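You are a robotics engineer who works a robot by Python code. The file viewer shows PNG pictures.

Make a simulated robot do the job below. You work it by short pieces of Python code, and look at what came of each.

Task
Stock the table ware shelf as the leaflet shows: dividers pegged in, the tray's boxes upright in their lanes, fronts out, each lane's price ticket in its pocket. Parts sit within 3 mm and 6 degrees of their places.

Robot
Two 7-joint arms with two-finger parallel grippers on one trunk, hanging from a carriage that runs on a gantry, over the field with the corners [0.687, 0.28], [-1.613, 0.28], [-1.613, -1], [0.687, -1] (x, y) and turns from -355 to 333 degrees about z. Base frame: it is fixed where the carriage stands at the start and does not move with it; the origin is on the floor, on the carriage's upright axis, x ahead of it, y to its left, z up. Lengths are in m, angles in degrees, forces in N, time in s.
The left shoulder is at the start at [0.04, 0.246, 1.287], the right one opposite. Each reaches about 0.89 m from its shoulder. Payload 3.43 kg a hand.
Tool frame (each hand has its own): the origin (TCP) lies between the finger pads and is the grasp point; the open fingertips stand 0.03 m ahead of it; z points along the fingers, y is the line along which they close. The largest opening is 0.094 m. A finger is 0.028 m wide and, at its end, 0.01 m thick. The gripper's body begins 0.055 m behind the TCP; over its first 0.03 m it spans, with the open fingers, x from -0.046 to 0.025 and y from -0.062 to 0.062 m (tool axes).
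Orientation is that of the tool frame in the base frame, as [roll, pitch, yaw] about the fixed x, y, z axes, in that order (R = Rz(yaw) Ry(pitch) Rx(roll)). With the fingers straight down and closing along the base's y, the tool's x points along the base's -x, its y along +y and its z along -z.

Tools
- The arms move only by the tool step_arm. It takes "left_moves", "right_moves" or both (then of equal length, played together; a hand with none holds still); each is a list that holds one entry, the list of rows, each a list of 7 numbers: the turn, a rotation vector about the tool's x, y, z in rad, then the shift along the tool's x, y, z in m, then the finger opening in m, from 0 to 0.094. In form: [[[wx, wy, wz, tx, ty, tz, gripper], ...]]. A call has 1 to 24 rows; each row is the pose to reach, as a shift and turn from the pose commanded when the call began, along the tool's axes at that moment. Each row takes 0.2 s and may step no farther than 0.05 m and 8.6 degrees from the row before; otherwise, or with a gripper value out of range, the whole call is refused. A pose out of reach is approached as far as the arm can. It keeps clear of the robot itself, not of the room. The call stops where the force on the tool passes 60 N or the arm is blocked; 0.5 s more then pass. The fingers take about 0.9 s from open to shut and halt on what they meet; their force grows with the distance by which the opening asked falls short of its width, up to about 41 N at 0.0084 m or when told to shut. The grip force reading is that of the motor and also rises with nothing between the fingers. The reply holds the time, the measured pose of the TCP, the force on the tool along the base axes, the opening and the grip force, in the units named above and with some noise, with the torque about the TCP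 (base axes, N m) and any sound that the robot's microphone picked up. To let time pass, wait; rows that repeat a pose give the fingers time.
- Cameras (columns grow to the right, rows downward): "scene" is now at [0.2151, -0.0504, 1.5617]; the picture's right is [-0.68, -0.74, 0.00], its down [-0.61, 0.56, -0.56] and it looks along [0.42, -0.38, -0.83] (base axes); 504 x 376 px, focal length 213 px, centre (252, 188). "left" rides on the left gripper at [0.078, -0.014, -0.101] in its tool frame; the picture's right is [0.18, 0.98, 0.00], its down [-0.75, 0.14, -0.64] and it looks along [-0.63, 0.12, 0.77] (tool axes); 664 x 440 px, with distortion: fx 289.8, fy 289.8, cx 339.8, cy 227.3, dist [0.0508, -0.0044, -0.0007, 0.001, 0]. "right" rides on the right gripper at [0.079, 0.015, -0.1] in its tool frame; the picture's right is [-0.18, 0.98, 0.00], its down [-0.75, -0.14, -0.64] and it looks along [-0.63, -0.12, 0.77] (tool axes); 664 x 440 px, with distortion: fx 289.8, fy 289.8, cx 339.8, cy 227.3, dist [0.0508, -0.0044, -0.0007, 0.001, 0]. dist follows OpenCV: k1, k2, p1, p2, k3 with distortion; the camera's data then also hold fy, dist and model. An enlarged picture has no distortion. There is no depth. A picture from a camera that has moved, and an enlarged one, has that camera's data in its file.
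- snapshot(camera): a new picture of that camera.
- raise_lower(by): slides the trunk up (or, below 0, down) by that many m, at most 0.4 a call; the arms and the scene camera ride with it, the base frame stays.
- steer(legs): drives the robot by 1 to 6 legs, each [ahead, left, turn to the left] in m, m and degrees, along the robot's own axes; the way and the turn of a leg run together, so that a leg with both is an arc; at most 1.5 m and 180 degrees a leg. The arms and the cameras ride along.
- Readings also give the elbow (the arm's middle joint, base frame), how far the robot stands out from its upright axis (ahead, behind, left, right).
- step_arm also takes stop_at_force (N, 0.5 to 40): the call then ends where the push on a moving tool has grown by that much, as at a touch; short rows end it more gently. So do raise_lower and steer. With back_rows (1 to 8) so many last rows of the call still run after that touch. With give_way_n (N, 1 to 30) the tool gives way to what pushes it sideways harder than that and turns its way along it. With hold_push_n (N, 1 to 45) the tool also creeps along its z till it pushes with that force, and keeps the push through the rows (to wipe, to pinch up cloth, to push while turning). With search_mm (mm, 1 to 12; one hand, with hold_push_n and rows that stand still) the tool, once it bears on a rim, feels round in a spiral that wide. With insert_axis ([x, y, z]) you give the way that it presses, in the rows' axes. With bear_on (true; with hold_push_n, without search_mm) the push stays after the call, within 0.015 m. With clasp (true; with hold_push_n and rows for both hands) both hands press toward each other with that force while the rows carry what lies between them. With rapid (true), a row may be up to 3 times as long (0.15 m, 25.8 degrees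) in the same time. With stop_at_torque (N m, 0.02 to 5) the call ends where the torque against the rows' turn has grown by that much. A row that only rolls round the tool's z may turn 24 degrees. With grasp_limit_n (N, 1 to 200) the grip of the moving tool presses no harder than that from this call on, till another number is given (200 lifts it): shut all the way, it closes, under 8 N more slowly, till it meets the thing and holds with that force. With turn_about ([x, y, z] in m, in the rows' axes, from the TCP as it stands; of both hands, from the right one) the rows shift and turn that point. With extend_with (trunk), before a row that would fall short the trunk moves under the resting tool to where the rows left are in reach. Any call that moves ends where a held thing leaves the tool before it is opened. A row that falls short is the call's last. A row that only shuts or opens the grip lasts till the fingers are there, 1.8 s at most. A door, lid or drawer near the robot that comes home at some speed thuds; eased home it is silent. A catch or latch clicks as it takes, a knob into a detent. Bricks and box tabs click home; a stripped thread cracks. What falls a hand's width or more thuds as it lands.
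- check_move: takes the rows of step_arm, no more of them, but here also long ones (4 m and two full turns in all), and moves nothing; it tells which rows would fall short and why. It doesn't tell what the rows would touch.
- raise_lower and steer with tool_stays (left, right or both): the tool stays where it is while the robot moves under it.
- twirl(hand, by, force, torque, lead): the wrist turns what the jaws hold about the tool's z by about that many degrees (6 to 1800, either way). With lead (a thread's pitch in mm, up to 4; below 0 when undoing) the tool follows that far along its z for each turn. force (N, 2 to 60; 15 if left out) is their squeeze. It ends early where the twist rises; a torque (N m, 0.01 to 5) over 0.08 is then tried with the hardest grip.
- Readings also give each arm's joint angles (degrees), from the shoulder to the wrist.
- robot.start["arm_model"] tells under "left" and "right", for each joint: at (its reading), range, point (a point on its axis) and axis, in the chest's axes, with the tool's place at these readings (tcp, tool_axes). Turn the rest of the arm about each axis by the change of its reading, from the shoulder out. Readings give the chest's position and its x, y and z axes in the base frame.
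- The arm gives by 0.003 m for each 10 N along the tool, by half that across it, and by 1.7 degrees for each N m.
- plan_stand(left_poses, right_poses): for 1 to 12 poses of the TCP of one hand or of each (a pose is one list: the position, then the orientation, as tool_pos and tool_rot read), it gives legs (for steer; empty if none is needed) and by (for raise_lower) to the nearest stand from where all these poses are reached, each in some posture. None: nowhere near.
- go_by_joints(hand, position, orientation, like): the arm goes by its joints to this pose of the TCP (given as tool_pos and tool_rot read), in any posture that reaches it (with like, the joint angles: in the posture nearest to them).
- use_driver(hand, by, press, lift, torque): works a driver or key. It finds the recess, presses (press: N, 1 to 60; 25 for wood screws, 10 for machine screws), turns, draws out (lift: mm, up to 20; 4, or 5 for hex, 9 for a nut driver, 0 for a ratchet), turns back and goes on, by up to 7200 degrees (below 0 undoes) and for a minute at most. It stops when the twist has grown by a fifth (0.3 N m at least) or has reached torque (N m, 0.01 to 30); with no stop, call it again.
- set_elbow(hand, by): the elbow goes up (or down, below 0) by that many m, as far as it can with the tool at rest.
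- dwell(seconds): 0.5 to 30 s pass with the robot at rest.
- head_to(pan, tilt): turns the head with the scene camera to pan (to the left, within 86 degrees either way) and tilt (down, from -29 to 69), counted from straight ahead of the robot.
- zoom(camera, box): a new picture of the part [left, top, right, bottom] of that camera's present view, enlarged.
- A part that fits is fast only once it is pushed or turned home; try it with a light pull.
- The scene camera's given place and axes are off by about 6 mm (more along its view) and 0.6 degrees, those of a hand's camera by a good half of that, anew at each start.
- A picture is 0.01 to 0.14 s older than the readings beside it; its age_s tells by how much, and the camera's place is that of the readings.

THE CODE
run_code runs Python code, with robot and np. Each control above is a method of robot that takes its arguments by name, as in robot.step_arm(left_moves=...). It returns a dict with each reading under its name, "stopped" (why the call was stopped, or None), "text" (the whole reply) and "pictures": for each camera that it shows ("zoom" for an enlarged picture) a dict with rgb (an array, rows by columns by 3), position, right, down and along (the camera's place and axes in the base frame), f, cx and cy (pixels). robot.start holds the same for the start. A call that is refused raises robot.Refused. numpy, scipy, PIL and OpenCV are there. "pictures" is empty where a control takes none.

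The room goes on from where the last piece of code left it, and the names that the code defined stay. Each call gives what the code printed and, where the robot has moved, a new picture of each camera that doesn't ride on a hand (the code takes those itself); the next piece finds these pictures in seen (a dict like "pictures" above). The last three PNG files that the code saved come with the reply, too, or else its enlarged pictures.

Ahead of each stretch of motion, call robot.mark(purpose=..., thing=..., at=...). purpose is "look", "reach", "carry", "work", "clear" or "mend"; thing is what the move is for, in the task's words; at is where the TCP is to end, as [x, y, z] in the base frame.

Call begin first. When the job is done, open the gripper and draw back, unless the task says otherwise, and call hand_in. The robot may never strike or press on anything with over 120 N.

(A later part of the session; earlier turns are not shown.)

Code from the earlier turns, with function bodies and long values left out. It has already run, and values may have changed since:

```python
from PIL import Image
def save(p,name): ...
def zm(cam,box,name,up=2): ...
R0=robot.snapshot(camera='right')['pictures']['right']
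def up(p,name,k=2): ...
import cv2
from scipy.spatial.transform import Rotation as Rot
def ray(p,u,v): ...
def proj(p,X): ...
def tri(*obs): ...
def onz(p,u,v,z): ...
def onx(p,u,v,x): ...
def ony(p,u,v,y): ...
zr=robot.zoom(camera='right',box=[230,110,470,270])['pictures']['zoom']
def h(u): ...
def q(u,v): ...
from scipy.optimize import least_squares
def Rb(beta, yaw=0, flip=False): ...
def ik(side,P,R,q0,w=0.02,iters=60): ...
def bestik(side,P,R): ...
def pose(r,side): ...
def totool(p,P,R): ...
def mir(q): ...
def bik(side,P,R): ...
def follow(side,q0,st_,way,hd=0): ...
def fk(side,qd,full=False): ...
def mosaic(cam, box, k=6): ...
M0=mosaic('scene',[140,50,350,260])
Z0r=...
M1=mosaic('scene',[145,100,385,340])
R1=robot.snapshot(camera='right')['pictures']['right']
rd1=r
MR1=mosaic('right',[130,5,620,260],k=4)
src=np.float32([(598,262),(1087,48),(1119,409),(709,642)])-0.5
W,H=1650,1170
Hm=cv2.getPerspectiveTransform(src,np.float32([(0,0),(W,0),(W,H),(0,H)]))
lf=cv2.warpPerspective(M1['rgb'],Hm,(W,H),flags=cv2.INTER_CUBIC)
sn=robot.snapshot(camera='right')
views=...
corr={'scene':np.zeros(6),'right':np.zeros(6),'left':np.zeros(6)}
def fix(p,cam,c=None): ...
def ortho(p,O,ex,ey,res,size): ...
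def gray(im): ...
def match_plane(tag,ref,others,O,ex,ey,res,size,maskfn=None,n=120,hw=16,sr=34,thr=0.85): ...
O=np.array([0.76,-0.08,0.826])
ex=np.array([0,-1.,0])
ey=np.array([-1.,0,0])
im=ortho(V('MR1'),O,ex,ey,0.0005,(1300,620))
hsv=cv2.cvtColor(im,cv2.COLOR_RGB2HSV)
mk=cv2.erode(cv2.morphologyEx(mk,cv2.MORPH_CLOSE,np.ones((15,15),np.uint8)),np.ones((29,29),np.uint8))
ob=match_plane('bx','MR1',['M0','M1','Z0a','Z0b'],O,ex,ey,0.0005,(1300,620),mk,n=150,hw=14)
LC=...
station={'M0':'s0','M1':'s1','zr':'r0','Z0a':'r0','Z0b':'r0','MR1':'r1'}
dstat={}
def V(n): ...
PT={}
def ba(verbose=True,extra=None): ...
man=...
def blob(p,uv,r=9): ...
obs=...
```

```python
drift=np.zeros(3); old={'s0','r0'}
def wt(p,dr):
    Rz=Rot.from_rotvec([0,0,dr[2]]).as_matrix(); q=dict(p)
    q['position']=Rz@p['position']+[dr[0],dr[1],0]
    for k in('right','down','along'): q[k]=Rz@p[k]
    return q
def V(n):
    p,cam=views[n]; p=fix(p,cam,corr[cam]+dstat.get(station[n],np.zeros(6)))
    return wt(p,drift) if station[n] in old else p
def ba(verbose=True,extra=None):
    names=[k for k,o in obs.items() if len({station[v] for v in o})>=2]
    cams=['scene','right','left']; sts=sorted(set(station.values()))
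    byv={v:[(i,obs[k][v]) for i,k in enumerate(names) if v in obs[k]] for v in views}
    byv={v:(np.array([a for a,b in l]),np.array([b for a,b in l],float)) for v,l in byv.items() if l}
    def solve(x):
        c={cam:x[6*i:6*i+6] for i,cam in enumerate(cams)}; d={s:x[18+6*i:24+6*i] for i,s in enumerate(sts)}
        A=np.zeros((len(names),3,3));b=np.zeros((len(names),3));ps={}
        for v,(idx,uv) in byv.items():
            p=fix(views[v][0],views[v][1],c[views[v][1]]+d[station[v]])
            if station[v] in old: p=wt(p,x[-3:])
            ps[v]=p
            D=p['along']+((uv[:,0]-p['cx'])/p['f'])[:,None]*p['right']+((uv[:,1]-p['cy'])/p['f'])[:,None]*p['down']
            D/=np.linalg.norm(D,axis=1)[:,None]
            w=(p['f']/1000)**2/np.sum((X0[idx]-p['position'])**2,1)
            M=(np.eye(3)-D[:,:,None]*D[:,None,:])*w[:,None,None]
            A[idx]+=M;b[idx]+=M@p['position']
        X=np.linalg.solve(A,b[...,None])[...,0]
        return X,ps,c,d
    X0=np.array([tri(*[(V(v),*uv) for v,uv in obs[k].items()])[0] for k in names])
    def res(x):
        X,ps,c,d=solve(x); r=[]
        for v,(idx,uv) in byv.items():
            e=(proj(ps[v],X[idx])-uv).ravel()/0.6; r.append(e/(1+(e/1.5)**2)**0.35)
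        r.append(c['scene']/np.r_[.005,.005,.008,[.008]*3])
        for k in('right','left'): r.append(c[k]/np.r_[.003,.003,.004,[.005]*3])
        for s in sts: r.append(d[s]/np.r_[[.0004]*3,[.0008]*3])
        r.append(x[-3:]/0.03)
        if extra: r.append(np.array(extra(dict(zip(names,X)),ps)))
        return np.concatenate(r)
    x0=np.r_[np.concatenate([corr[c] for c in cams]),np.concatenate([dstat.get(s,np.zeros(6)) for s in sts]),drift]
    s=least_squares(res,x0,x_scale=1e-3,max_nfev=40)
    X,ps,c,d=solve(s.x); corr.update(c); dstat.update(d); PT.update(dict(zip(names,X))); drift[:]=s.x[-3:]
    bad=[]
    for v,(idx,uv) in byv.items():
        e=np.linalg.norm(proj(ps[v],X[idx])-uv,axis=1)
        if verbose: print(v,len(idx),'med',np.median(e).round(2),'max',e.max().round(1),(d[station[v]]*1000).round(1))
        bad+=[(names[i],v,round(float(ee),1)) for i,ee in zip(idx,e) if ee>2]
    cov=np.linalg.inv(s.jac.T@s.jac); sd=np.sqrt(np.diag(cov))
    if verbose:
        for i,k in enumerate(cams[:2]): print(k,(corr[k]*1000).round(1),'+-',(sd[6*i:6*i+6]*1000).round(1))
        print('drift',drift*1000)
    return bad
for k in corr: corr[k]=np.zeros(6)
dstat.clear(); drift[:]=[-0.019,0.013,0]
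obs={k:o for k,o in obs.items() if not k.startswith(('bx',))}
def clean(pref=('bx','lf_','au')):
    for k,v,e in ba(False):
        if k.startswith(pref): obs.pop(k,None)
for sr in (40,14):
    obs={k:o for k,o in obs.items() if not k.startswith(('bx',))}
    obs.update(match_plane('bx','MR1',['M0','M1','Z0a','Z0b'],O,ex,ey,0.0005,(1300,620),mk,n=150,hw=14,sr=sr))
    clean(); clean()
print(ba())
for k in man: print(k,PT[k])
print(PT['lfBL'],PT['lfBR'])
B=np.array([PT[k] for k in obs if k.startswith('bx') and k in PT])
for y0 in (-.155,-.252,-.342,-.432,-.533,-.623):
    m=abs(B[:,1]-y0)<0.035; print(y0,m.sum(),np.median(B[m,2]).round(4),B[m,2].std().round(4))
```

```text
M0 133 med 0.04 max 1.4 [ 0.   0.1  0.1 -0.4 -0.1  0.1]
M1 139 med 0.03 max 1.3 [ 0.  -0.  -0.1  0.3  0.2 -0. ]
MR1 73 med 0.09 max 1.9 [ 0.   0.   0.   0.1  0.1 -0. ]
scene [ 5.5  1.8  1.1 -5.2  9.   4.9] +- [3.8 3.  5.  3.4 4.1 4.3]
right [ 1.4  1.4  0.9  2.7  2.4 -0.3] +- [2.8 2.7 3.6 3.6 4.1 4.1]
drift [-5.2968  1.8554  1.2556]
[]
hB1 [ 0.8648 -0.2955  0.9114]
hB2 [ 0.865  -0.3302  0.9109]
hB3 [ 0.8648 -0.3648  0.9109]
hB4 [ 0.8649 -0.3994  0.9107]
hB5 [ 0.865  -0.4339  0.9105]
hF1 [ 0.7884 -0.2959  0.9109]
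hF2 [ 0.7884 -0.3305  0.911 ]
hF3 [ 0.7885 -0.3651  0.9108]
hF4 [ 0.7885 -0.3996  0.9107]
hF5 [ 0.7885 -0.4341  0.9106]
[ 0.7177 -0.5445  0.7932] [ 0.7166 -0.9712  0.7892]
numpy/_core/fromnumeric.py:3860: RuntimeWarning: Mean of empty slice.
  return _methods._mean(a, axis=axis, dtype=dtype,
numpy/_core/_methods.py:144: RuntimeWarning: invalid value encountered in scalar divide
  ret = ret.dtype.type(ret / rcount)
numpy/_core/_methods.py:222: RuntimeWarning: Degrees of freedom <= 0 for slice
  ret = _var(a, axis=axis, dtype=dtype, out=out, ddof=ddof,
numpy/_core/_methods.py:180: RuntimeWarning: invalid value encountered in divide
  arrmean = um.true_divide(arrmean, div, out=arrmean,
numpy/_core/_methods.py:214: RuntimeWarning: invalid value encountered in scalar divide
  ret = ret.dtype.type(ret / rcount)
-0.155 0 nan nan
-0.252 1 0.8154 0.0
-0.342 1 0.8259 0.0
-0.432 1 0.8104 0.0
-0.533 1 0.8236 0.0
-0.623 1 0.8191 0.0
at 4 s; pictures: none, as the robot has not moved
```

```python
for k in corr: corr[k]=np.zeros(6)
dstat.clear(); drift[:]=0
obs={k:o for k,o in obs.items() if not k.startswith(('bx','lf_'))}
man2={
'g1a':{'M0':(766,579),'M1':(803,616),'MR1':(853,519),'zr':(200,365)},'g1b':{'M0':(818,547),'M1':(868,584),'MR1':(747,519),'zr':(138,372)},
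'g1c':{'M0':(1005,683),'M1':(1041,793),'MR1':(730,82),'zr':(62,185)},'g1d':{'M0':(958,723),'M1':(974,837),'MR1':(858,83),'zr':(133,175)},
'r1a':{'M0':(596,715),'M1':(591,762),'MR1':(1215,489),'zr':(410.5,324)},'r1b':{'M0':(652,677),'M1':(657,723),'MR1':(1107,493),'zr':(347,333.5)},
'r1c':{'M0':(823,809),'M1':(812,922),'MR1':(1147,114),'zr':(305,162)},'r1d':{'M0':(768,857),'M1':(744,967),'MR1':(1274,111),'zr':(380,147)},
'b2a':{'M0':(301,966),'M1':(229,1023),'MR1':(1744,437)},'b2b':{'M0':(364,918),'M1':(305,976),'MR1':(1647,444)},
'b2c':{'M0':(490,1040),'M1':(408,1151),'MR1':(1744,169)},'b2d':{'M0':(426,1096),'M1':(331,1203),'MR1':(1861,163)},
'footR':{'M0':(599,641),'M1':(620,641),'MR1':(1018,611),'zr':(328.5,371)}}
for k,o in man2.items(): obs[k]={v:np.array(uv,float) for v,uv in o.items()}
for k,o in obs.items():
    s=k
    for a,b in(('M1','MR1'),('M0','zr'),('M0','M1'),('zr','MR1')):
        if a in o and b in o:
            X,e=tri((V(a),*o[a]),(V(b),*o[b])); s+=f' | {a}-{b} {X.round(3)} {e[0]}'
    print(s)
print({k:v for k,v in M1.items() if k!='rgb'})
```

```text
hB1 | M0-M1 [ 0.862 -0.284  0.936] 0.0014
hB2 | M0-M1 [ 0.862 -0.317  0.935] 0.0015
hB3 | M1-MR1 [ 0.888 -0.358  0.89 ] 0.0042 | M0-M1 [ 0.862 -0.351  0.935] 0.0015
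hB4 | M1-MR1 [ 0.889 -0.394  0.889] 0.0043 | M0-M1 [ 0.862 -0.385  0.935] 0.0015
hB5 | M1-MR1 [ 0.89  -0.43   0.888] 0.0044 | M0-M1 [ 0.863 -0.418  0.935] 0.0015
hF1 | M0-M1 [ 0.787 -0.284  0.935] 0.0014
hF2 | M0-M1 [ 0.787 -0.318  0.935] 0.0015
hF3 | M0-M1 [ 0.788 -0.352  0.935] 0.0014
hF4 | M1-MR1 [ 0.808 -0.395  0.891] 0.0046 | M0-M1 [ 0.788 -0.386  0.934] 0.0015
hF5 | M1-MR1 [ 0.809 -0.43   0.89 ] 0.0048 | M0-M1 [ 0.789 -0.419  0.934] 0.0015
lfBL | M1-MR1 [ 0.737 -0.545  0.765] 0.007 | M0-M1 [ 0.72  -0.525  0.824] 0.0014
lfBR | M1-MR1 [ 0.746 -1.004  0.742] 0.0083 | M0-M1 [ 0.724 -0.943  0.815] 0.0015
g1a | M1-MR1 [ 0.691 -0.595  0.827] 0.0069 | M0-zr [ 0.713 -0.611  0.82 ] 0.0038 | M0-M1 [ 0.681 -0.575  0.872] 0.0015 | zr-MR1 [ 0.669 -0.594  0.863] 0.001
g1b | M1-MR1 [ 0.689 -0.653  0.826] 0.0055 | M0-zr [ 0.714 -0.672  0.816] 0.0033 | M0-M1 [ 0.678 -0.629  0.872] 0.0021 | zr-MR1 [ 0.669 -0.649  0.861] 0.0006
g1c | M1-MR1 [ 0.492 -0.646  0.835] 0.0071 | M0-zr [ 0.509 -0.664  0.822] 0.0058 | M0-M1 [ 0.492 -0.624  0.876] 0.0008 | zr-MR1 [ 0.483 -0.645  0.859] 0.0005
g1d | M1-MR1 [ 0.493 -0.591  0.828] 0.0072 | M0-zr [ 0.506 -0.605  0.827] 0.0046 | M0-M1 [ 0.491 -0.569  0.878] 0.0007 | zr-MR1 [ 0.484 -0.592  0.861] 0.0006
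r1a | M1-MR1 [ 0.673 -0.401  0.835] 0.0066 | M0-zr [ 0.692 -0.412  0.829] 0.0041 | M0-M1 [ 0.665 -0.393  0.875] 0.0014 | zr-MR1 [ 0.654 -0.412  0.867] 0.0005
r1b | M1-MR1 [ 0.677 -0.457  0.827] 0.0061 | M0-zr [ 0.693 -0.469  0.827] 0.0035 | M0-M1 [ 0.665 -0.444  0.875] 0.0009 | zr-MR1 [ 0.657 -0.465  0.863] 0.001
r1c | M1-MR1 [ 0.505 -0.464  0.836] 0.0067 | M0-zr [ 0.518 -0.474  0.831] 0.0049 | M0-M1 [ 0.505 -0.453  0.872] 0.0009 | zr-MR1 [ 0.496 -0.47   0.861] 0.0009
r1d | M1-MR1 [ 0.504 -0.41   0.842] 0.0068 | M0-zr [ 0.516 -0.417  0.831] 0.0047 | M0-M1 [ 0.508 -0.405  0.86 ] 0.001 | zr-MR1 [ 0.495 -0.417  0.859] 0.0006
b2a | M1-MR1 [ 0.648 -0.128  0.83 ] 0.0051 | M0-M1 [ 0.639 -0.133  0.872] 0.0009
b2b | M1-MR1 [ 0.65  -0.179  0.831] 0.0041 | M0-M1 [ 0.64  -0.181  0.873] 0.0014
b2c | M1-MR1 [ 0.527 -0.189  0.831] 0.0044 | M0-M1 [ 0.525 -0.19   0.865] 0.0014
b2d | M1-MR1 [ 0.524 -0.141  0.837] 0.0048 | M0-M1 [ 0.526 -0.142  0.856] 0.0014
footR | M1-MR1 [ 0.779 -0.488  0.76 ] 0.0057 | M0-zr [ 0.798 -0.502  0.76 ] 0.0028 | M0-M1 [ 0.759 -0.473  0.816] 0.0013 | zr-MR1 [ 0.751 -0.495  0.805] 0.0011
{'position': array([ 0.3592, -0.2392,  1.6422]), 'right': array([-0.5361, -0.8441,  0.    ]), 'down': array([-0.6974,  0.4429, -0.5635]), 'along': array([ 0.4756, -0.3021, -0.8261]), 'f': 1275.6, 'cx': 642.0, 'cy': 528.0}
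at 4 s; pictures: none, as the robot has not moved
```

```python
obs['d1b']={'M1':(997,561),'MR1':(561,449),'M0':(932,513)}; obs['d1f']={'M1':(1123,689),'MR1':(517,143),'M0':(1060,596)}
obs['d2b']={'M1':(1059,524),'MR1':(442,449),'M0':(980,479)}; obs['d2f']={'M1':(1185,650),'MR1':(376,144),'M0':(1107,559)}
obs['rkFL']={'M1':(1095,767),'MR1':(586,72)}; obs['rkBL']={'M1':(938,591),'MR1':(630,456)}; obs['rkFR']={'M1':(1305,622),'MR1':(108,79)}
drift[:]=[-0.02,0.015,0]
print(ba())
for sr in (16,):
    obs={k:o for k,o in obs.items() if not k.startswith(('bx',))}
    ob=match_plane('bx','MR1',['M0','M1','Z0a','Z0b'],O,ex,ey,0.0005,(1300,620),mk,n=150,hw=14,sr=sr); print(len(ob))
    obs.update(ob)
    clean()
print(ba())
for k in PT:
    if k in obs and not k.startswith('bx'): print(k,PT[k])
```

```text
M0 29 med 0.53 max 3.5 [-0.1  0.   0.1  0.1 -0.1 -0. ]
M1 32 med 0.81 max 5.0 [ 0.2 -0.  -0.1 -0.1  0.2  0. ]
zr 9 med 0.91 max 2.0 [-0.1 -0.1 -0.   0.6 -0.1 -0.2]
MR1 27 med 0.87 max 3.6 [ 0.1  0.2  0.  -0.6  0.1  0.2]
scene [ 6.8 -1.3  5.  -6.3 10.4  3.5] +- [3.7 3.  4.7 3.7 4.2 4.2]
right [ 2.5  0.7  0.3  1.2  2.8 -0.7] +- [2.8 2.7 3.6 3.8 4.1 4.1]
drift [-1.1763 -0.3238 -0.4332]
[('g1d', 'M0', 3.5), ('b2d', 'M0', 2.7), ('g1b', 'M1', 2.1), ('g1d', 'M1', 3.8), ('r1d', 'M1', 5.0), ('b2d', 'M1', 4.7), ('d1f', 'M1', 3.7), ('r1a', 'MR1', 2.4), ('b2d', 'MR1', 3.0), ('d1f', 'MR1', 3.6), ('d2f', 'MR1', 3.1)]
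13
M0 30 med 0.6 max 3.6 [-0.2  0.   0.1  0.  -0.1  0.1]
M1 38 med 0.56 max 5.0 [ 0.2 -0.  -0.1 -0.1  0.2 -0.1]
zr 9 med 0.86 max 1.9 [-0.1 -0.2  0.   0.5 -0.1 -0.4]
Z0a 1 med 0.48 max 0.5 [-0.1 -0.2  0.   0.5 -0.1 -0.4]
Z0b 1 med 0.36 max 0.4 [-0.1 -0.2  0.   0.5 -0.1 -0.4]
MR1 36 med 0.76 max 3.5 [ 0.2  0.2 -0.  -0.5  0.1  0.4]
scene [ 6.7 -1.1  4.7 -5.7 10.4  3.6] +- [3.7 3.  4.7 3.6 4.2 4.2]
right [ 2.5  0.7  0.3  0.9  2.9 -0.6] +- [2.8 2.7 3.6 3.8 4.1 4.1]
drift [-1.5672 -0.7994  0.3627]
[('g1d', 'M0', 3.6), ('r1d', 'M0', 2.1), ('b2d', 'M0', 3.0), ('g1b', 'M1', 2.1), ('g1d', 'M1', 3.8), ('r1d', 'M1', 5.0), ('b2d', 'M1', 4.7), ('d1f', 'M1', 3.7), ('r1a', 'MR1', 2.3), ('b2d', 'MR1', 3.1), ('d1f', 'MR1', 3.5), ('d2f', 'MR1', 2.9)]
hB1 [ 0.8576 -0.2988  0.9218]
hB2 [ 0.8579 -0.3329  0.9212]
hB3 [ 0.8581 -0.367   0.9209]
hB4 [ 0.8583 -0.401   0.9207]
hB5 [ 0.8584 -0.435   0.9204]
hF1 [ 0.7826 -0.2992  0.9214]
hF2 [ 0.7827 -0.3332  0.9214]
hF3 [ 0.7829 -0.3672  0.9211]
hF4 [ 0.7832 -0.4013  0.9206]
hF5 [ 0.7832 -0.4353  0.9205]
lfBL [ 0.7135 -0.5439  0.8054]
lfBR [ 0.7117 -0.9623  0.8029]
g1a [ 0.671  -0.5905  0.8607]
g1b [ 0.6692 -0.6456  0.8604]
g1c [ 0.4829 -0.6416  0.8605]
g1d [ 0.4838 -0.5882  0.8595]
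r1a [ 0.6563 -0.407   0.8636]
r1b [ 0.6584 -0.4604  0.8603]
r1c [ 0.4961 -0.4664  0.8603]
r1d [ 0.4954 -0.4137  0.86  ]
b2a [ 0.6343 -0.1453  0.8575]
b2b [ 0.6356 -0.1936  0.8585]
b2c [ 0.5182 -0.201   0.8546]
b2d [ 0.5165 -0.1524  0.8552]
footR [ 0.7532 -0.49    0.8003]
d1b [ 0.6317 -0.7352  0.8642]
d1f [ 0.5039 -0.7314  0.872 ]
d2b [ 0.6309 -0.7939  0.8652]
d2f [ 0.5038 -0.7911  0.8693]
rkFL [ 0.4834 -0.7087  0.8161]
rkBL [ 0.6527 -0.7102  0.8153]
rkFR [ 0.4837 -0.9215  0.8172]
at 4 s; pictures: none, as the robot has not moved
```

```python
O=np.array([0.73,-0.09,0.860])
def boxmask(v):
    im=ortho(V(v),O,ex,ey,0.0005,(1300,620))
    hsv=cv2.cvtColor(im,cv2.COLOR_RGB2HSV)
    mk=(((hsv[...,1]>70)&(hsv[...,2]>60))|(hsv[...,2]>120)).astype(np.uint8)*255
    return cv2.erode(cv2.morphologyEx(mk,cv2.MORPH_CLOSE,np.ones((15,15),np.uint8)),np.ones((29,29),np.uint8))
mk=boxmask('MR1')
for k in list(man2)+['d1f','d2f','d1b','d2b']:
    if k!='footR': obs.pop(k)
obs={k:o for k,o in obs.items() if not k.startswith(('bx',))}
ob=match_plane('bx','MR1',['M0','M1','Z0a','Z0b'],O,ex,ey,0.0005,(1300,620),mk,n=150,hw=14,sr=12,thr=0.8); print(len(ob)); obs.update(ob)
a=PT['lfBL'];b=PT['lfBR'];c=tri((V('M0'),538,240),(V('M1'),598,262))[0]
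e1=(b-a)/np.linalg.norm(b-a); e2=a-c; e2-=e1*(e2@e1); Lh=np.linalg.norm(e2); e2/=Lh; LO=a-e2*Lh; print(LO,e1,e2,Lh)
obs.update(match_plane('lf_','M1',['M0','MR1'],LO,e1,e2,0.0006,(720,510),None,n=120,hw=14,sr=10))
clean(); print(ba())
B=np.array([PT[k] for k in obs if k.startswith('bx') and k in PT])
for y0 in (-.175,-.265,-.35,-.437,-.53,-.617):
    m=abs(B[:,1]-y0)<0.035; print(y0,m.sum(),np.median(B[m,2]).round(4),B[m,2].std().round(4))
for k in man: print(k,PT[k])
```

```text
124
[ 0.8654 -0.5461  1.0651] [-0.0041 -1.     -0.0061] [-0.5049  0.0073 -0.8631] 0.3007931139394342
M0 257 med 0.04 max 1.7 [-0.1 -0.1  0.3 -0.  -0.2 -0.1]
M1 260 med 0.05 max 1.5 [ 0.2  0.1 -0.3 -0.   0.3  0.1]
zr 1 med 0.58 max 0.6 [ 0.  -0.2 -0.2  1.1  0.  -0.2]
Z0a 62 med 0.05 max 0.1 [ 0.  -0.2 -0.2  1.1  0.  -0.2]
Z0b 27 med 0.08 max 0.4 [ 0.  -0.2 -0.2  1.1  0.  -0.2]
MR1 191 med 0.07 max 2.2 [ 0.   0.2  0.2 -1.  -0.   0.1]
scene [ 6.5  1.7  7.4 -2.2 13.2  3.7] +- [3.3 2.8 4.5 3.  3.7 4. ]
right [ 2.   1.7 -0.4  3.7  1.3 -2.2] +- [2.7 2.6 3.6 3.1 3.7 3.8]
drift [-0.3308 -0.9087 -0.4335]
[('lfBL', 'MR1', 2.2)]
-0.175 21 0.8569 0.0003
-0.265 23 0.8605 0.0003
-0.35 21 0.8604 0.0005
-0.437 23 0.8602 0.0004
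-0.53 20 0.8562 0.0003
-0.617 16 0.8601 0.0005
hB1 [ 0.8563 -0.3016  0.9218]
hB2 [ 0.8565 -0.3355  0.9214]
hB3 [ 0.8563 -0.3694  0.9216]
hB4 [ 0.8564 -0.4033  0.9215]
hB5 [ 0.8566 -0.4372  0.9213]
hF1 [ 0.7815 -0.3018  0.9214]
hF2 [ 0.7816 -0.3357  0.9215]
hF3 [ 0.7816 -0.3696  0.9214]
hF4 [ 0.7818 -0.4035  0.9212]
hF5 [ 0.7818 -0.4373  0.9211]
at 4 s; pictures: none, as the robot has not moved
```

```python
def crop(v,c,r=40,k=6,gamma=0.8,marks=None,grid=True):
    p=V(v) if isinstance(v,str) else v
    if len(c)==3: c=proj(p,c)[0]
    rx,ry=(r,r) if np.isscalar(r) else r
    l,t=int(c[0]-rx),int(c[1]-ry)
    im=Image.fromarray(np.asarray(p['rgb'])).crop((l,t,l+2*rx,t+2*ry)).resize((2*rx*k,2*ry*k),Image.BICUBIC)
    a=(255*(np.asarray(im)/255.)**gamma).astype(np.uint8).copy()
    if grid:
        stp=10 if k>=5 else (20 if k>=3 else 50)
        for u in range((l//stp+1)*stp,l+2*rx,stp):
            cv2.line(a,((u-l)*k,0),((u-l)*k,8),(255,255,0),1); cv2.putText(a,str(u),((u-l)*k-12,20),0,0.35,(255,255,0),1)
        for w in range((t//stp+1)*stp,t+2*ry,stp):
            cv2.line(a,(0,(w-t)*k),(8,(w-t)*k),(255,255,0),1); cv2.putText(a,str(w),(10,(w-t)*k+4),0,0.35,(255,255,0),1)
    if marks is not None:
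        for m in marks:
            uv=(proj(p,m)-[l,t])*k-0.5
            if len(uv)==1: cv2.drawMarker(a,tuple(int(round(x)) for x in uv[0]),(255,0,255),cv2.MARKER_CROSS,12,1)
            else: cv2.polylines(a,[np.round(uv*16).astype(np.int32)],False,(255,0,255),1,cv2.LINE_AA,4)
    return a
def sheet(ims,name,cols=None):
    cols=cols or len(ims); h=max(i.shape[0] for i in ims); w=max(i.shape[1] for i in ims); rows=-(-len(ims)//cols)
    out=np.zeros((h*rows,w*cols,3),np.uint8)
    for n,i in enumerate(ims): out[(n//cols)*h:(n//cols)*h+i.shape[0],(n%cols)*w:(n%cols)*w+i.shape[1]]=i
    Image.fromarray(out).save(name)
for k,o in {'d1b':{'M1':(997,561),'MR1':(561,449),'M0':(932,513)},'d1f':{'M1':(1121,687),'MR1':(517,146),'M0':(1058,595)},'d2b':{'M1':(1059,524),'MR1':(442,449),'M0':(980,479)},'d2f':{'M1':(1183,648),'MR1':(376,147),'M0':(1105,558)}}.items():
    print(k,tri(*[(V(v),*uv) for v,uv in o.items()]))
print(PT['rkFL'],PT['rkBL'],PT['rkFR'])
last=rd1
cmd={'right':pose(rd1,'right')}
def resample(way,P0,R0,g0,vmax=0.04,wmax=7.5,blend=0.04,ease=True):
    # way: list of (P,R,g); returns evenly timed poses on a corner-rounded path
    Ps=[P0]+[np.array(w[0],float) for w in way]; Rs=[R0]+[w[1] for w in way]; gs=[g0]+[w[2] for w in way]
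    D=[];
    for i in range(len(way)):
        rv=Rot.from_matrix(Rs[i+1]@Rs[i].T).as_rotvec()
        T=max(np.linalg.norm(Ps[i+1]-Ps[i])/vmax,np.degrees(np.linalg.norm(rv))/wmax,1e-3)
        n=max(1,int(round(T*40)))
        for j in range(n):
            s=j/n; D.append(np.r_[Ps[i]+(Ps[i+1]-Ps[i])*s,Rot.from_matrix(Rot.from_rotvec(rv*s).as_matrix()@Rs[i]@R0.T).as_rotvec(),gs[i]+(gs[i+1]-gs[i])*s])
    D.append(np.r_[Ps[-1],Rot.from_matrix(Rs[-1]@R0.T).as_rotvec(),gs[-1]]); D=np.array(D)
    w=int(blend/vmax*40)
    if w>0:
        D=np.vstack([np.repeat(D[:1],w,0),D,np.repeat(D[-1:],w,0)]); ker=np.ones(w+1)/(w+1)
        D=np.stack([np.convolve(D[:,k],ker,'valid') for k in range(7)],1)
    n=max(1,int(np.ceil((len(D)-1)/40))); t=np.linspace(0,len(D)-1,n+1)[1:]
    D=np.stack([np.interp(t,np.arange(len(D)),D[:,k]) for k in range(7)],1)
    return [(d[:3],Rot.from_rotvec(d[3:6]).as_matrix()@R0,float(np.clip(d[6],0,0.094))) for d in D]
def torows(ps,P0,R0):
    return [[*map(float,Rot.from_matrix(R0.T@R).as_rotvec()),*map(float,R0.T@(P-P0)),g] for P,R,g in ps]
grip={'right':0.094}
def show(r,side='right'):
    P,R=pose(r,side); z=R[:,2]
    print('t',r['time'],'stop',r['stopped'],'P',P,'beta %.1f yaw %.1f roll %.1f'%(np.degrees(np.arctan2(z[0],-z[2])),np.degrees(np.arctan2(-R[0,1],R[1,1])),np.degrees(np.arcsin(R[2,1]))),'F',r[side+'_force'],'T',r[side+'_ft_torque'],'gap',r[side+'_finger_gap'],r[side+'_grasp_force'],'q',np.round(r[side+'_joint angles']).astype(int),'el',np.round(r[side+'_elbow'],2))
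    ex_=[l for l in r['text'].split('\n') if not l.startswith(('time','left_','right_','trunk','robot x','stands','chest','head'))]
    if ex_: print('   ',ex_)
def run(ps,side='right',**kw):
    global last
    while ps:
        chunk,ps=ps[:24],ps[24:]
        r=robot.step_arm(**{side+'_moves':[torows(chunk,*cmd[side])]},**kw); last=r
        P,R=pose(r,side); grip[side]=chunk[-1][2]
        if r['stopped'] or any(k in kw for k in('hold_push_n','give_way_n')) or np.linalg.norm(P-chunk[-1][0])>0.006: cmd[side]=(P,R)
        else: cmd[side]=chunk[-1][:2]
        if r['stopped']: break
    show(r,side); return r
def go(way,side='right',vmax=0.04,wmax=7.5,blend=0.04,**kw):
    return run(resample(way,*cmd[side],grip[side],vmax,wmax,blend),side,**kw)
def check(way,side='right'):
    r=robot.check_move(**{side+'_moves':[torows([(np.array(p,float),R,g) for p,R,g in way],*cmd[side])]}); print(r['text']); return r
r=check([([.57,-.735,1.0],Rb(25),.04),([.57,-.735,.87],Rb(25),.04),([.57,-.735,1.0],Rb(25),.04),([.8,-.335,1.05],Rb(25),.04),([.82,-.335,.97],Rb(25),.04)]); print(r.keys())
ch=np.array(rd1['chest position']); Rc=np.array(rd1['chest axes']).T
for s in ([30,60,-50,90,-30,-20,80],[0,40,0,100,-30,-60,60],rd1['right_joint angles']):
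    o=ik('right',Rc.T@(np.array([.55,-.735,1.0])-ch),Rc.T@Rb(25),s); print(o[0].round(),o[1:3],Rc@o[3]+ch)
```

```text
d1b (array([ 0.6308, -0.7372,  0.8647]), [0.0005, 0.0005, 0.0004])
d1f (array([ 0.5056, -0.734 ,  0.8708]), [0.0021, 0.0024, 0.001])
d2b (array([ 0.6302, -0.7962,  0.8654]), [0.0004, 0.0004, 0.0002])
d2f (array([ 0.5055, -0.7938,  0.8685]), [0.0011, 0.0022, 0.0012])
[ 0.4828 -0.7113  0.8146] [ 0.6522 -0.7126  0.8151] [ 0.4833 -0.9262  0.8139]
every row is in reach
dict_keys(['stopped', 'text', 'every row is in reach', 'pictures'])
[ 17. 111. -65. 117. -16.  -9. 110.] (np.float64(1.5655822586575687e-16), np.float64(26.80133155765502)) [ 0.2635 -0.7849  1.4634]
[-43.  51.  47. 113. -71. -26.  84.] (np.float64(2.698521476499832e-16), np.float64(13.393691005849163)) [ 0.1535 -0.7558  1.2103]
[ 36. 109. -78. 117. -23. -10. 106.] (np.float64(2.770210373984081e-16), np.float64(27.06087625485945)) [ 0.2371 -0.7938  1.4374]
at 4 s; pictures: scene
```

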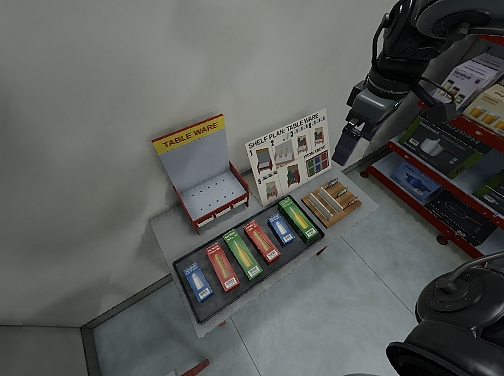

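```python
robot.mark(purpose='reach',thing='first divider',at=[0.568,-0.736,0.86])
r=go([([0.545,-0.736,0.99],Rb(10),0.04)])
def handshot(name,box=[40,5,620,270],k=3,side='right',st=None):
    m=mosaic(side,box,k); views[name]=(m,side); station[name]=st or name; return m
m=handshot('R2',[40,0,640,300],3); save(m,'r.png'); rd={'R2':r}
```

```text
t 6.4 stop None P [ 0.5458 -0.7351  0.9899] beta 9.9 yaw 0.2 roll -0.0 F [-0.7, -0.9, 0.7] T [0.01, -0.02, 0.02] gap 0.04 0.1 q [ 11 105 -49 110 -41  -2 113] el [ 0.29 -0.79  1.43]
    ["right joints allow a turn about the tool's z of: [60.0, -310.0]"]
at 6 s; pictures: scene, r.png
```

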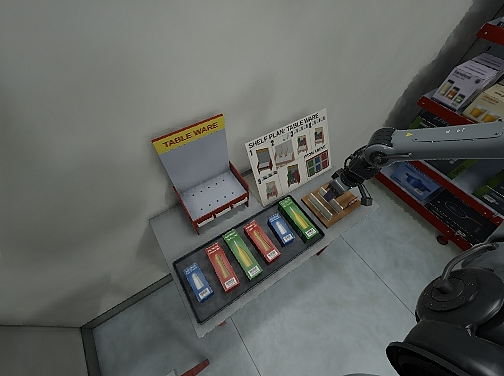

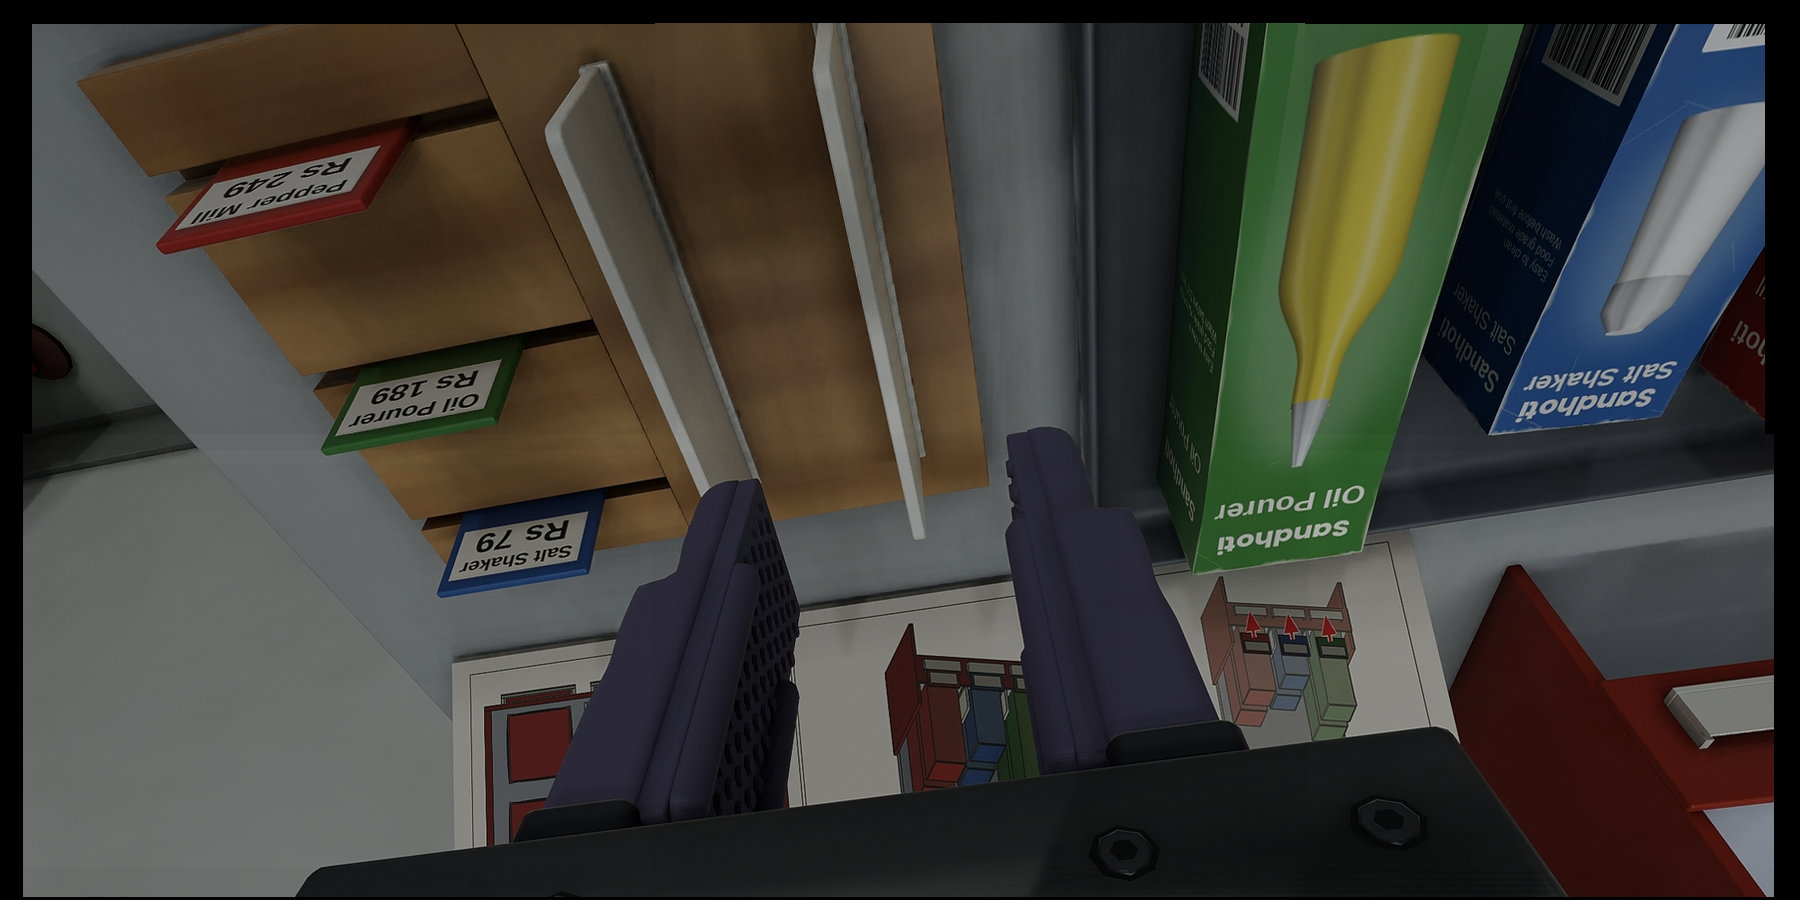

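```python
import inspect
def tight(P,ps): return drift*0   # placeholder
def rematch(extra_box=(),extra_leaf=()):
    global obs
    obs={k:o for k,o in obs.items() if not k.startswith(('bx','lf_'))}
    obs.update(match_plane('bx','MR1',['M0','M1','Z0a','Z0b']+list(extra_box),O,ex,ey,0.0005,(1300,620),mk,n=150,hw=14,sr=10,thr=0.85))
    obs.update(match_plane('lf_','M1',['M0','MR1']+list(extra_leaf),LO,e1,e2,0.0006,(720,510),None,n=140,hw=14,sr=10))
rematch(['R2'],['R2'])
obs['rkFR']['R2']=(77,81); obs['rkBL']['R2']=(989,486)
clean(); print(ba())
for k in ('hF2','hB2','hF4','hB4','rkFR','rkBL','lfBL'): print(k,PT[k])
sheet([crop('R2',(585,110),70,5),crop('R2',(900,490),70,5),crop('R2',(830,75),70,5),crop('MR1',(395,160),50,7),crop('MR1',(545,420),50,7),crop('MR1',(530,160),50,7)],'a.png',3)
```

```text
M0 272 med 0.04 max 1.7 [-0.1 -0.   0.3 -0.  -0.1  0. ]
M1 275 med 0.04 max 1.5 [ 0.2  0.  -0.3 -0.   0.2  0. ]
zr 1 med 0.58 max 0.6 [-0.  -0.2 -0.1  1.2  0.1 -0.4]
Z0a 60 med 0.07 max 0.3 [-0.  -0.2 -0.1  1.2  0.1 -0.4]
Z0b 24 med 0.07 max 0.3 [-0.  -0.2 -0.1  1.2  0.1 -0.4]
MR1 196 med 0.08 max 2.1 [ 0.1  0.3  0.1 -1.2  0.3 -0.3]
R2 25 med 0.07 max 0.4 [-0.   0.  -0.   0.1 -0.3  0.6]
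scene [ 4.9  1.4  6.1 -3.3 14.   3.1] +- [2.5 2.6 3.5 1.5 2.1 3.8]
right [ 1.3  2.   0.   4.9  1.  -2. ] +- [2.5 2.4 3.1 1.8 2.4 3.4]
drift [-1.6794  0.0541  0.0185]
[('lfBL', 'MR1', 2.1)]
hF2 [ 0.7836 -0.3347  0.9178]
hB2 [ 0.8591 -0.3345  0.9176]
hF4 [ 0.7839 -0.4029  0.9175]
hB4 [ 0.859  -0.4027  0.9177]
rkFR [ 0.4835 -0.9282  0.8113]
rkBL [ 0.6526 -0.7131  0.8133]
lfBL [ 0.7138 -0.5463  0.8022]
at 6 s; pictures: none, as the robot has not moved
```

View /workdir/runs/start0/a.png

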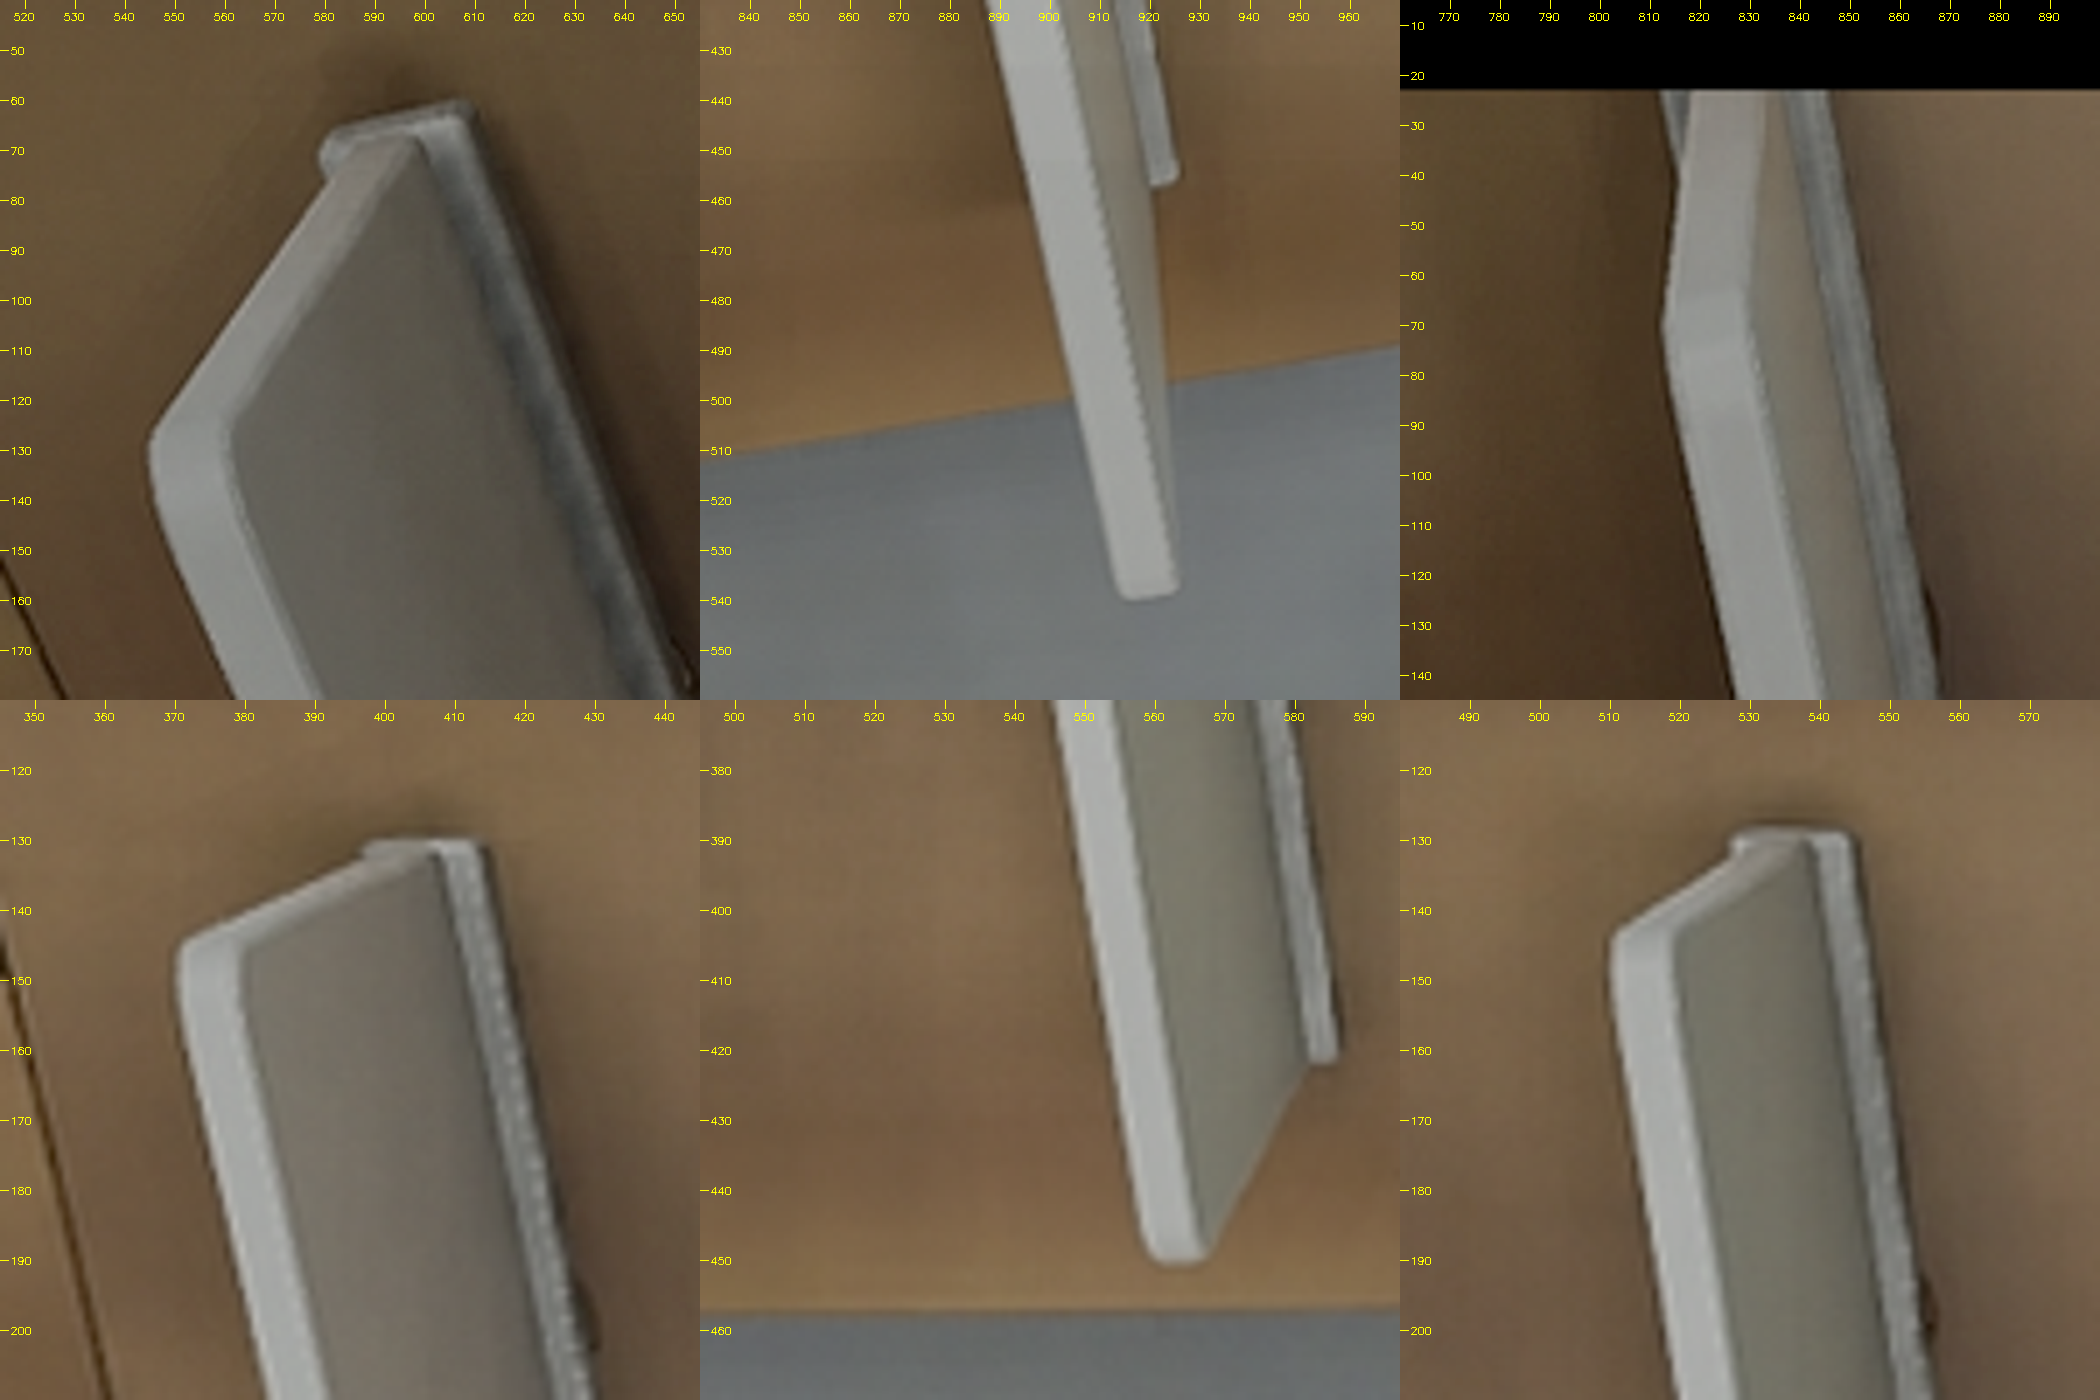

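```python
old.clear(); drift[:]=0
obs['d2fp']={'R2':(608,63),'MR1':(413,130)}; obs['d2fm']={'R2':(580,68),'MR1':(397,130.5)}
obs['d1bp']={'R2':(925.5,456),'MR1':(586,421.5)}; obs['d1tb']={'R2':(920,539),'MR1':(563,450.5)}
ba()
for k in ('hF2','hB2','hF4','hB4','rkFR','rkBL','lfBL','d2fp','d2fm','d1bp','d1tb'): print(k,PT[k])
zf=PT['d2fp'][2]
print([onz(V('MR1'),*uv,zf) for uv in [(544.5,129),(527,129.5),(555.5,198),(429.5,199),(471.5,422)]])
print('top line d1',[onz(V('R2'),*uv,0.863) for uv in [(823,90),(920,535)]],[onz(V('MR1'),*uv,0.863) for uv in [(515,152),(562.5,447)]])
print('top line d2',[onz(V('R2'),*uv,0.863) for uv in [(556,150),(697,478)]],[onz(V('MR1'),*uv,0.863) for uv in [(376,154),(442,447)]])
def divmodel(c,zb,yaw=0,L=0.128,H=0.05):
    Rz=Rot.from_euler('z',yaw,degrees=True).as_matrix(); o=np.array([c[0],c[1],zb])
    a=[np.array([(-L/2,s,.003),(-L/2,s,H),(L/2,s,H),(L/2,s,.003)]) for s in(-.002,.002)]
    a.append(np.array([(-L/2,-.004,.002),(-L/2,.004,.002),(L/2,.004,.002),(L/2,-.004,.002),(-L/2,-.004,.002)]))
    return [o+x@Rz.T for x in a]
mm=divmodel((0.568,-0.737),0.8125)+divmodel((0.568,-0.797),0.8125)
sheet([crop('R2',(740,300),(250,280),2,marks=mm),crop('MR1',(470,290),(125,190),3,marks=mm)],'b.png')
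```

```text
M0 272 med 0.04 max 1.7 [-0.1  0.1  0.1 -0.2 -0.1  0. ]
M1 275 med 0.04 max 1.5 [ 0.2 -0.1 -0.1  0.1  0.2  0. ]
zr 1 med 0.53 max 0.5 [ 0.1 -0.4 -0.2  1.5  0.1 -0.3]
Z0a 60 med 0.06 max 0.3 [ 0.1 -0.4 -0.2  1.5  0.1 -0.3]
Z0b 24 med 0.07 max 0.3 [ 0.1 -0.4 -0.2  1.5  0.1 -0.3]
MR1 200 med 0.07 max 2.2 [-0.1  0.2  0.4 -1.2  0.2 -0.3]
R2 29 med 0.08 max 0.4 [ 0.   0.2 -0.2 -0.2 -0.4  0.6]
scene [ 6.2  0.2  8.8 -3.  15.   5.2] +- [2.3 2.2 3.1 1.5 1.7 2.3]
right [-0.5  2.   1.2  4.6 -0.5 -0.1] +- [2.3 2.4 3.  1.7 1.4 2.2]
drift [0. 0. 0.]
hF2 [ 0.7846 -0.338   0.9178]
hB2 [ 0.8599 -0.338   0.9176]
hF4 [ 0.7847 -0.4061  0.9175]
hB4 [ 0.8597 -0.4061  0.9177]
rkFR [ 0.4838 -0.93    0.8109]
rkBL [ 0.6531 -0.7155  0.8133]
lfBL [ 0.7145 -0.5491  0.8023]
d2fp [ 0.5034 -0.7954  0.8182]
d2fm [ 0.504  -0.804   0.8138]
d1bp [ 0.634  -0.7363  0.8156]
d1tb [ 0.6339 -0.7404  0.8598]
[array([ 0.5036, -0.7354,  0.8182]), array([ 0.5037, -0.7434,  0.8182]), array([ 0.5309, -0.7349,  0.8182]), array([ 0.5307, -0.7942,  0.8182]), array([ 0.6329, -0.7962,  0.8182])]
top line d1 [array([ 0.5073, -0.7407,  0.863 ]), array([ 0.6296, -0.7398,  0.863 ])] [array([ 0.5067, -0.7397,  0.863 ]), array([ 0.6311, -0.7396,  0.863 ])]
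top line d2 [array([ 0.5074, -0.8003,  0.863 ]), array([ 0.5951, -0.8005,  0.863 ])] [array([ 0.5069, -0.7993,  0.863 ]), array([ 0.6305, -0.7994,  0.863 ])]
at 6 s; pictures: b.png
```

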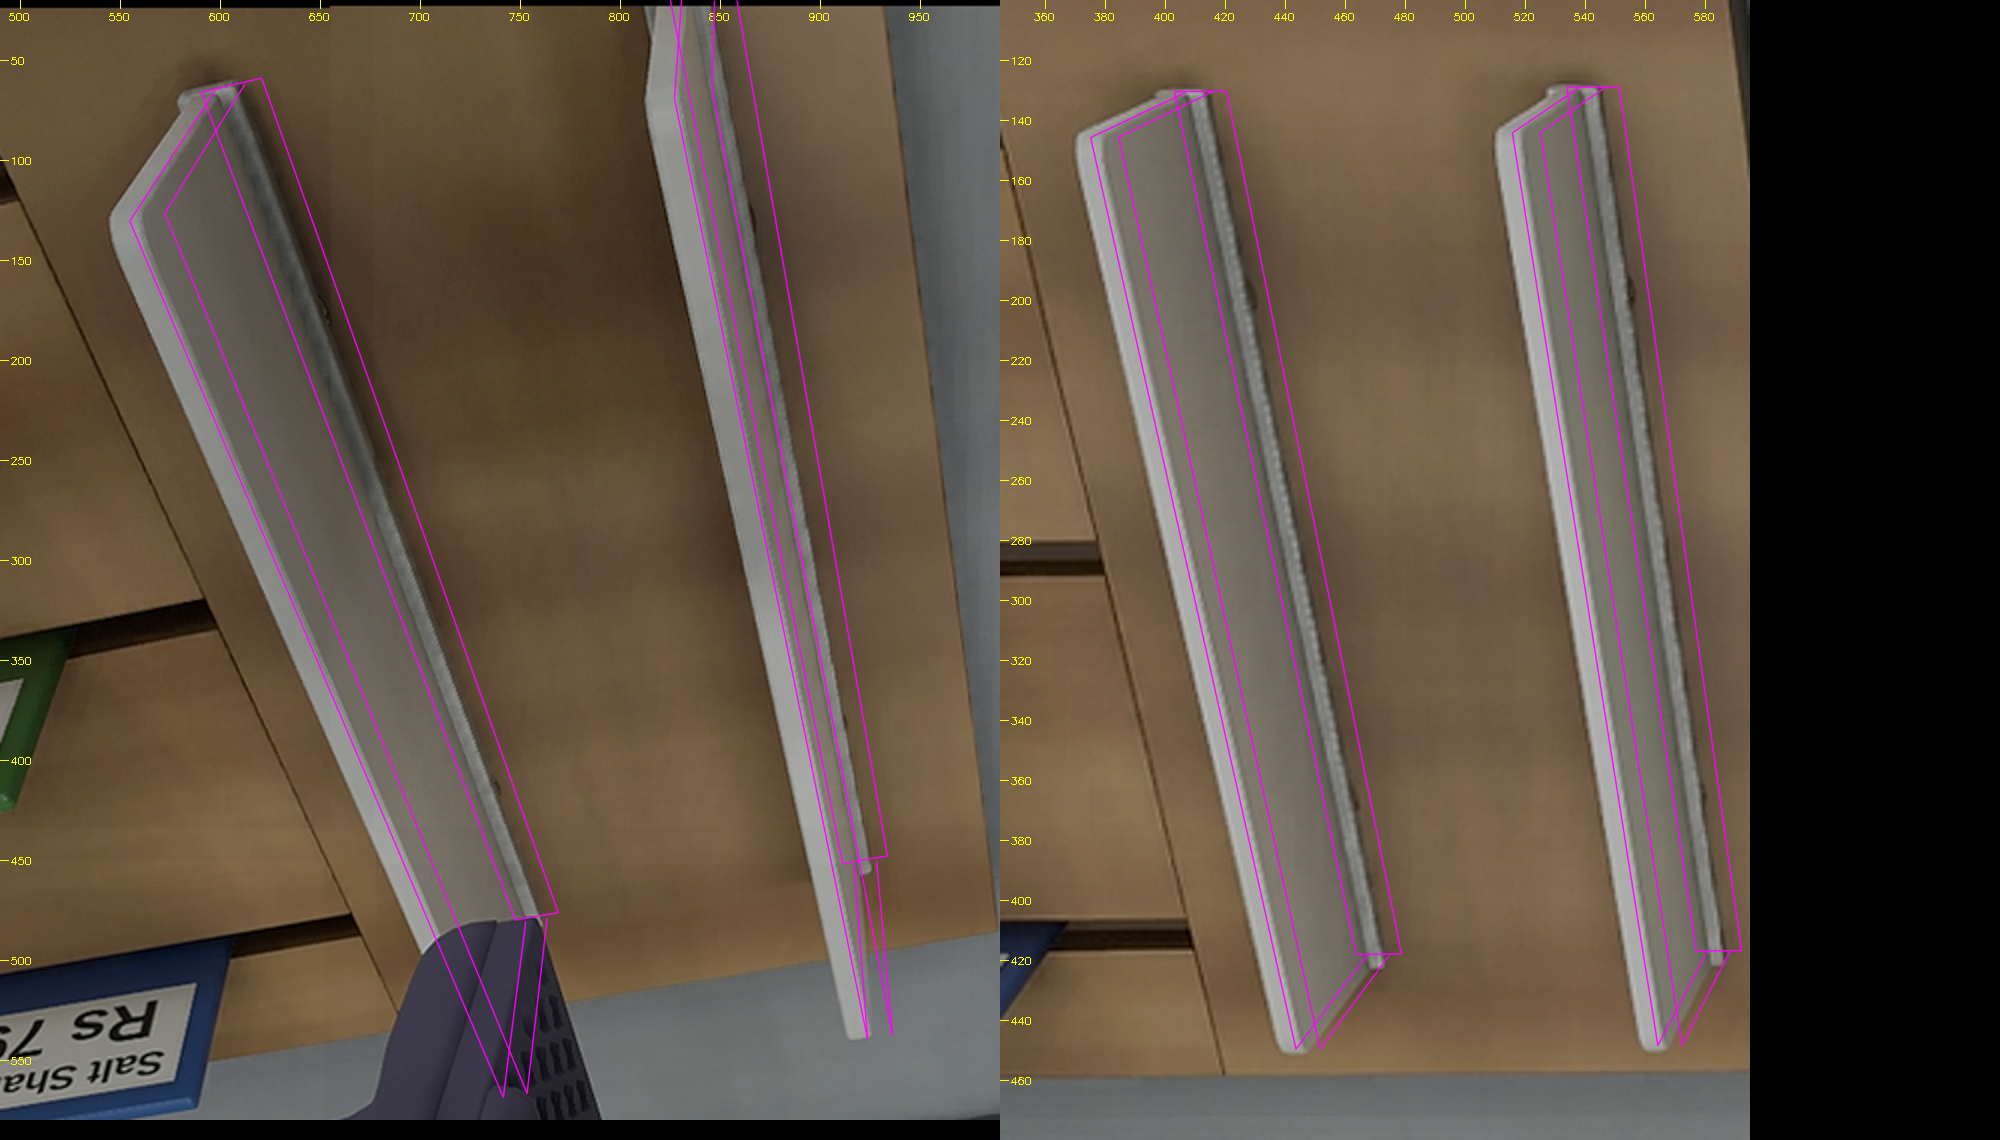

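```python
print(r['pictures'].keys())
for p,rr in ((R0,robot.start),(R1,rd1),(views['R2'][0],rd['R2'])):
    t=totool(p,*pose(rr,'right')); print(t['position'],t['right'],t['down'],t['along'])
for k,p in r['pictures'].items():
    if k=='right': t=totool(p,*pose(r,'right')); print('same',t['position'],t['right'],t['down'],t['along'])
sheet([crop('MR1',(1220,530),30,8),crop('MR1',(440,665),30,8),crop('R2',(1015,440),30,8),crop('R2',(750,485),30,8),
       crop('MR1',(1425,620),30,8),crop('MR1',(260,800),30,8),crop('R2',(1130,515),30,8),crop('R2',(640,590),30,8)],'b.png',4)
```

```text
dict_keys([])
[ 0.0797  0.0139 -0.1007] [-0.1844  0.9829 -0.0008] [-0.752  -0.1416 -0.6438] [-0.6329 -0.1181  0.7651]
[ 0.0801  0.0146 -0.0998] [-0.1817  0.9834 -0.0004] [-0.7538 -0.1395 -0.642 ] [-0.6314 -0.1163  0.7667]
[ 0.0794  0.0148 -0.1003] [-0.1825  0.9833 -0.001 ] [-0.7545 -0.1406 -0.6411] [-0.6305 -0.1162  0.7674]
at 6 s; pictures: b.png
```

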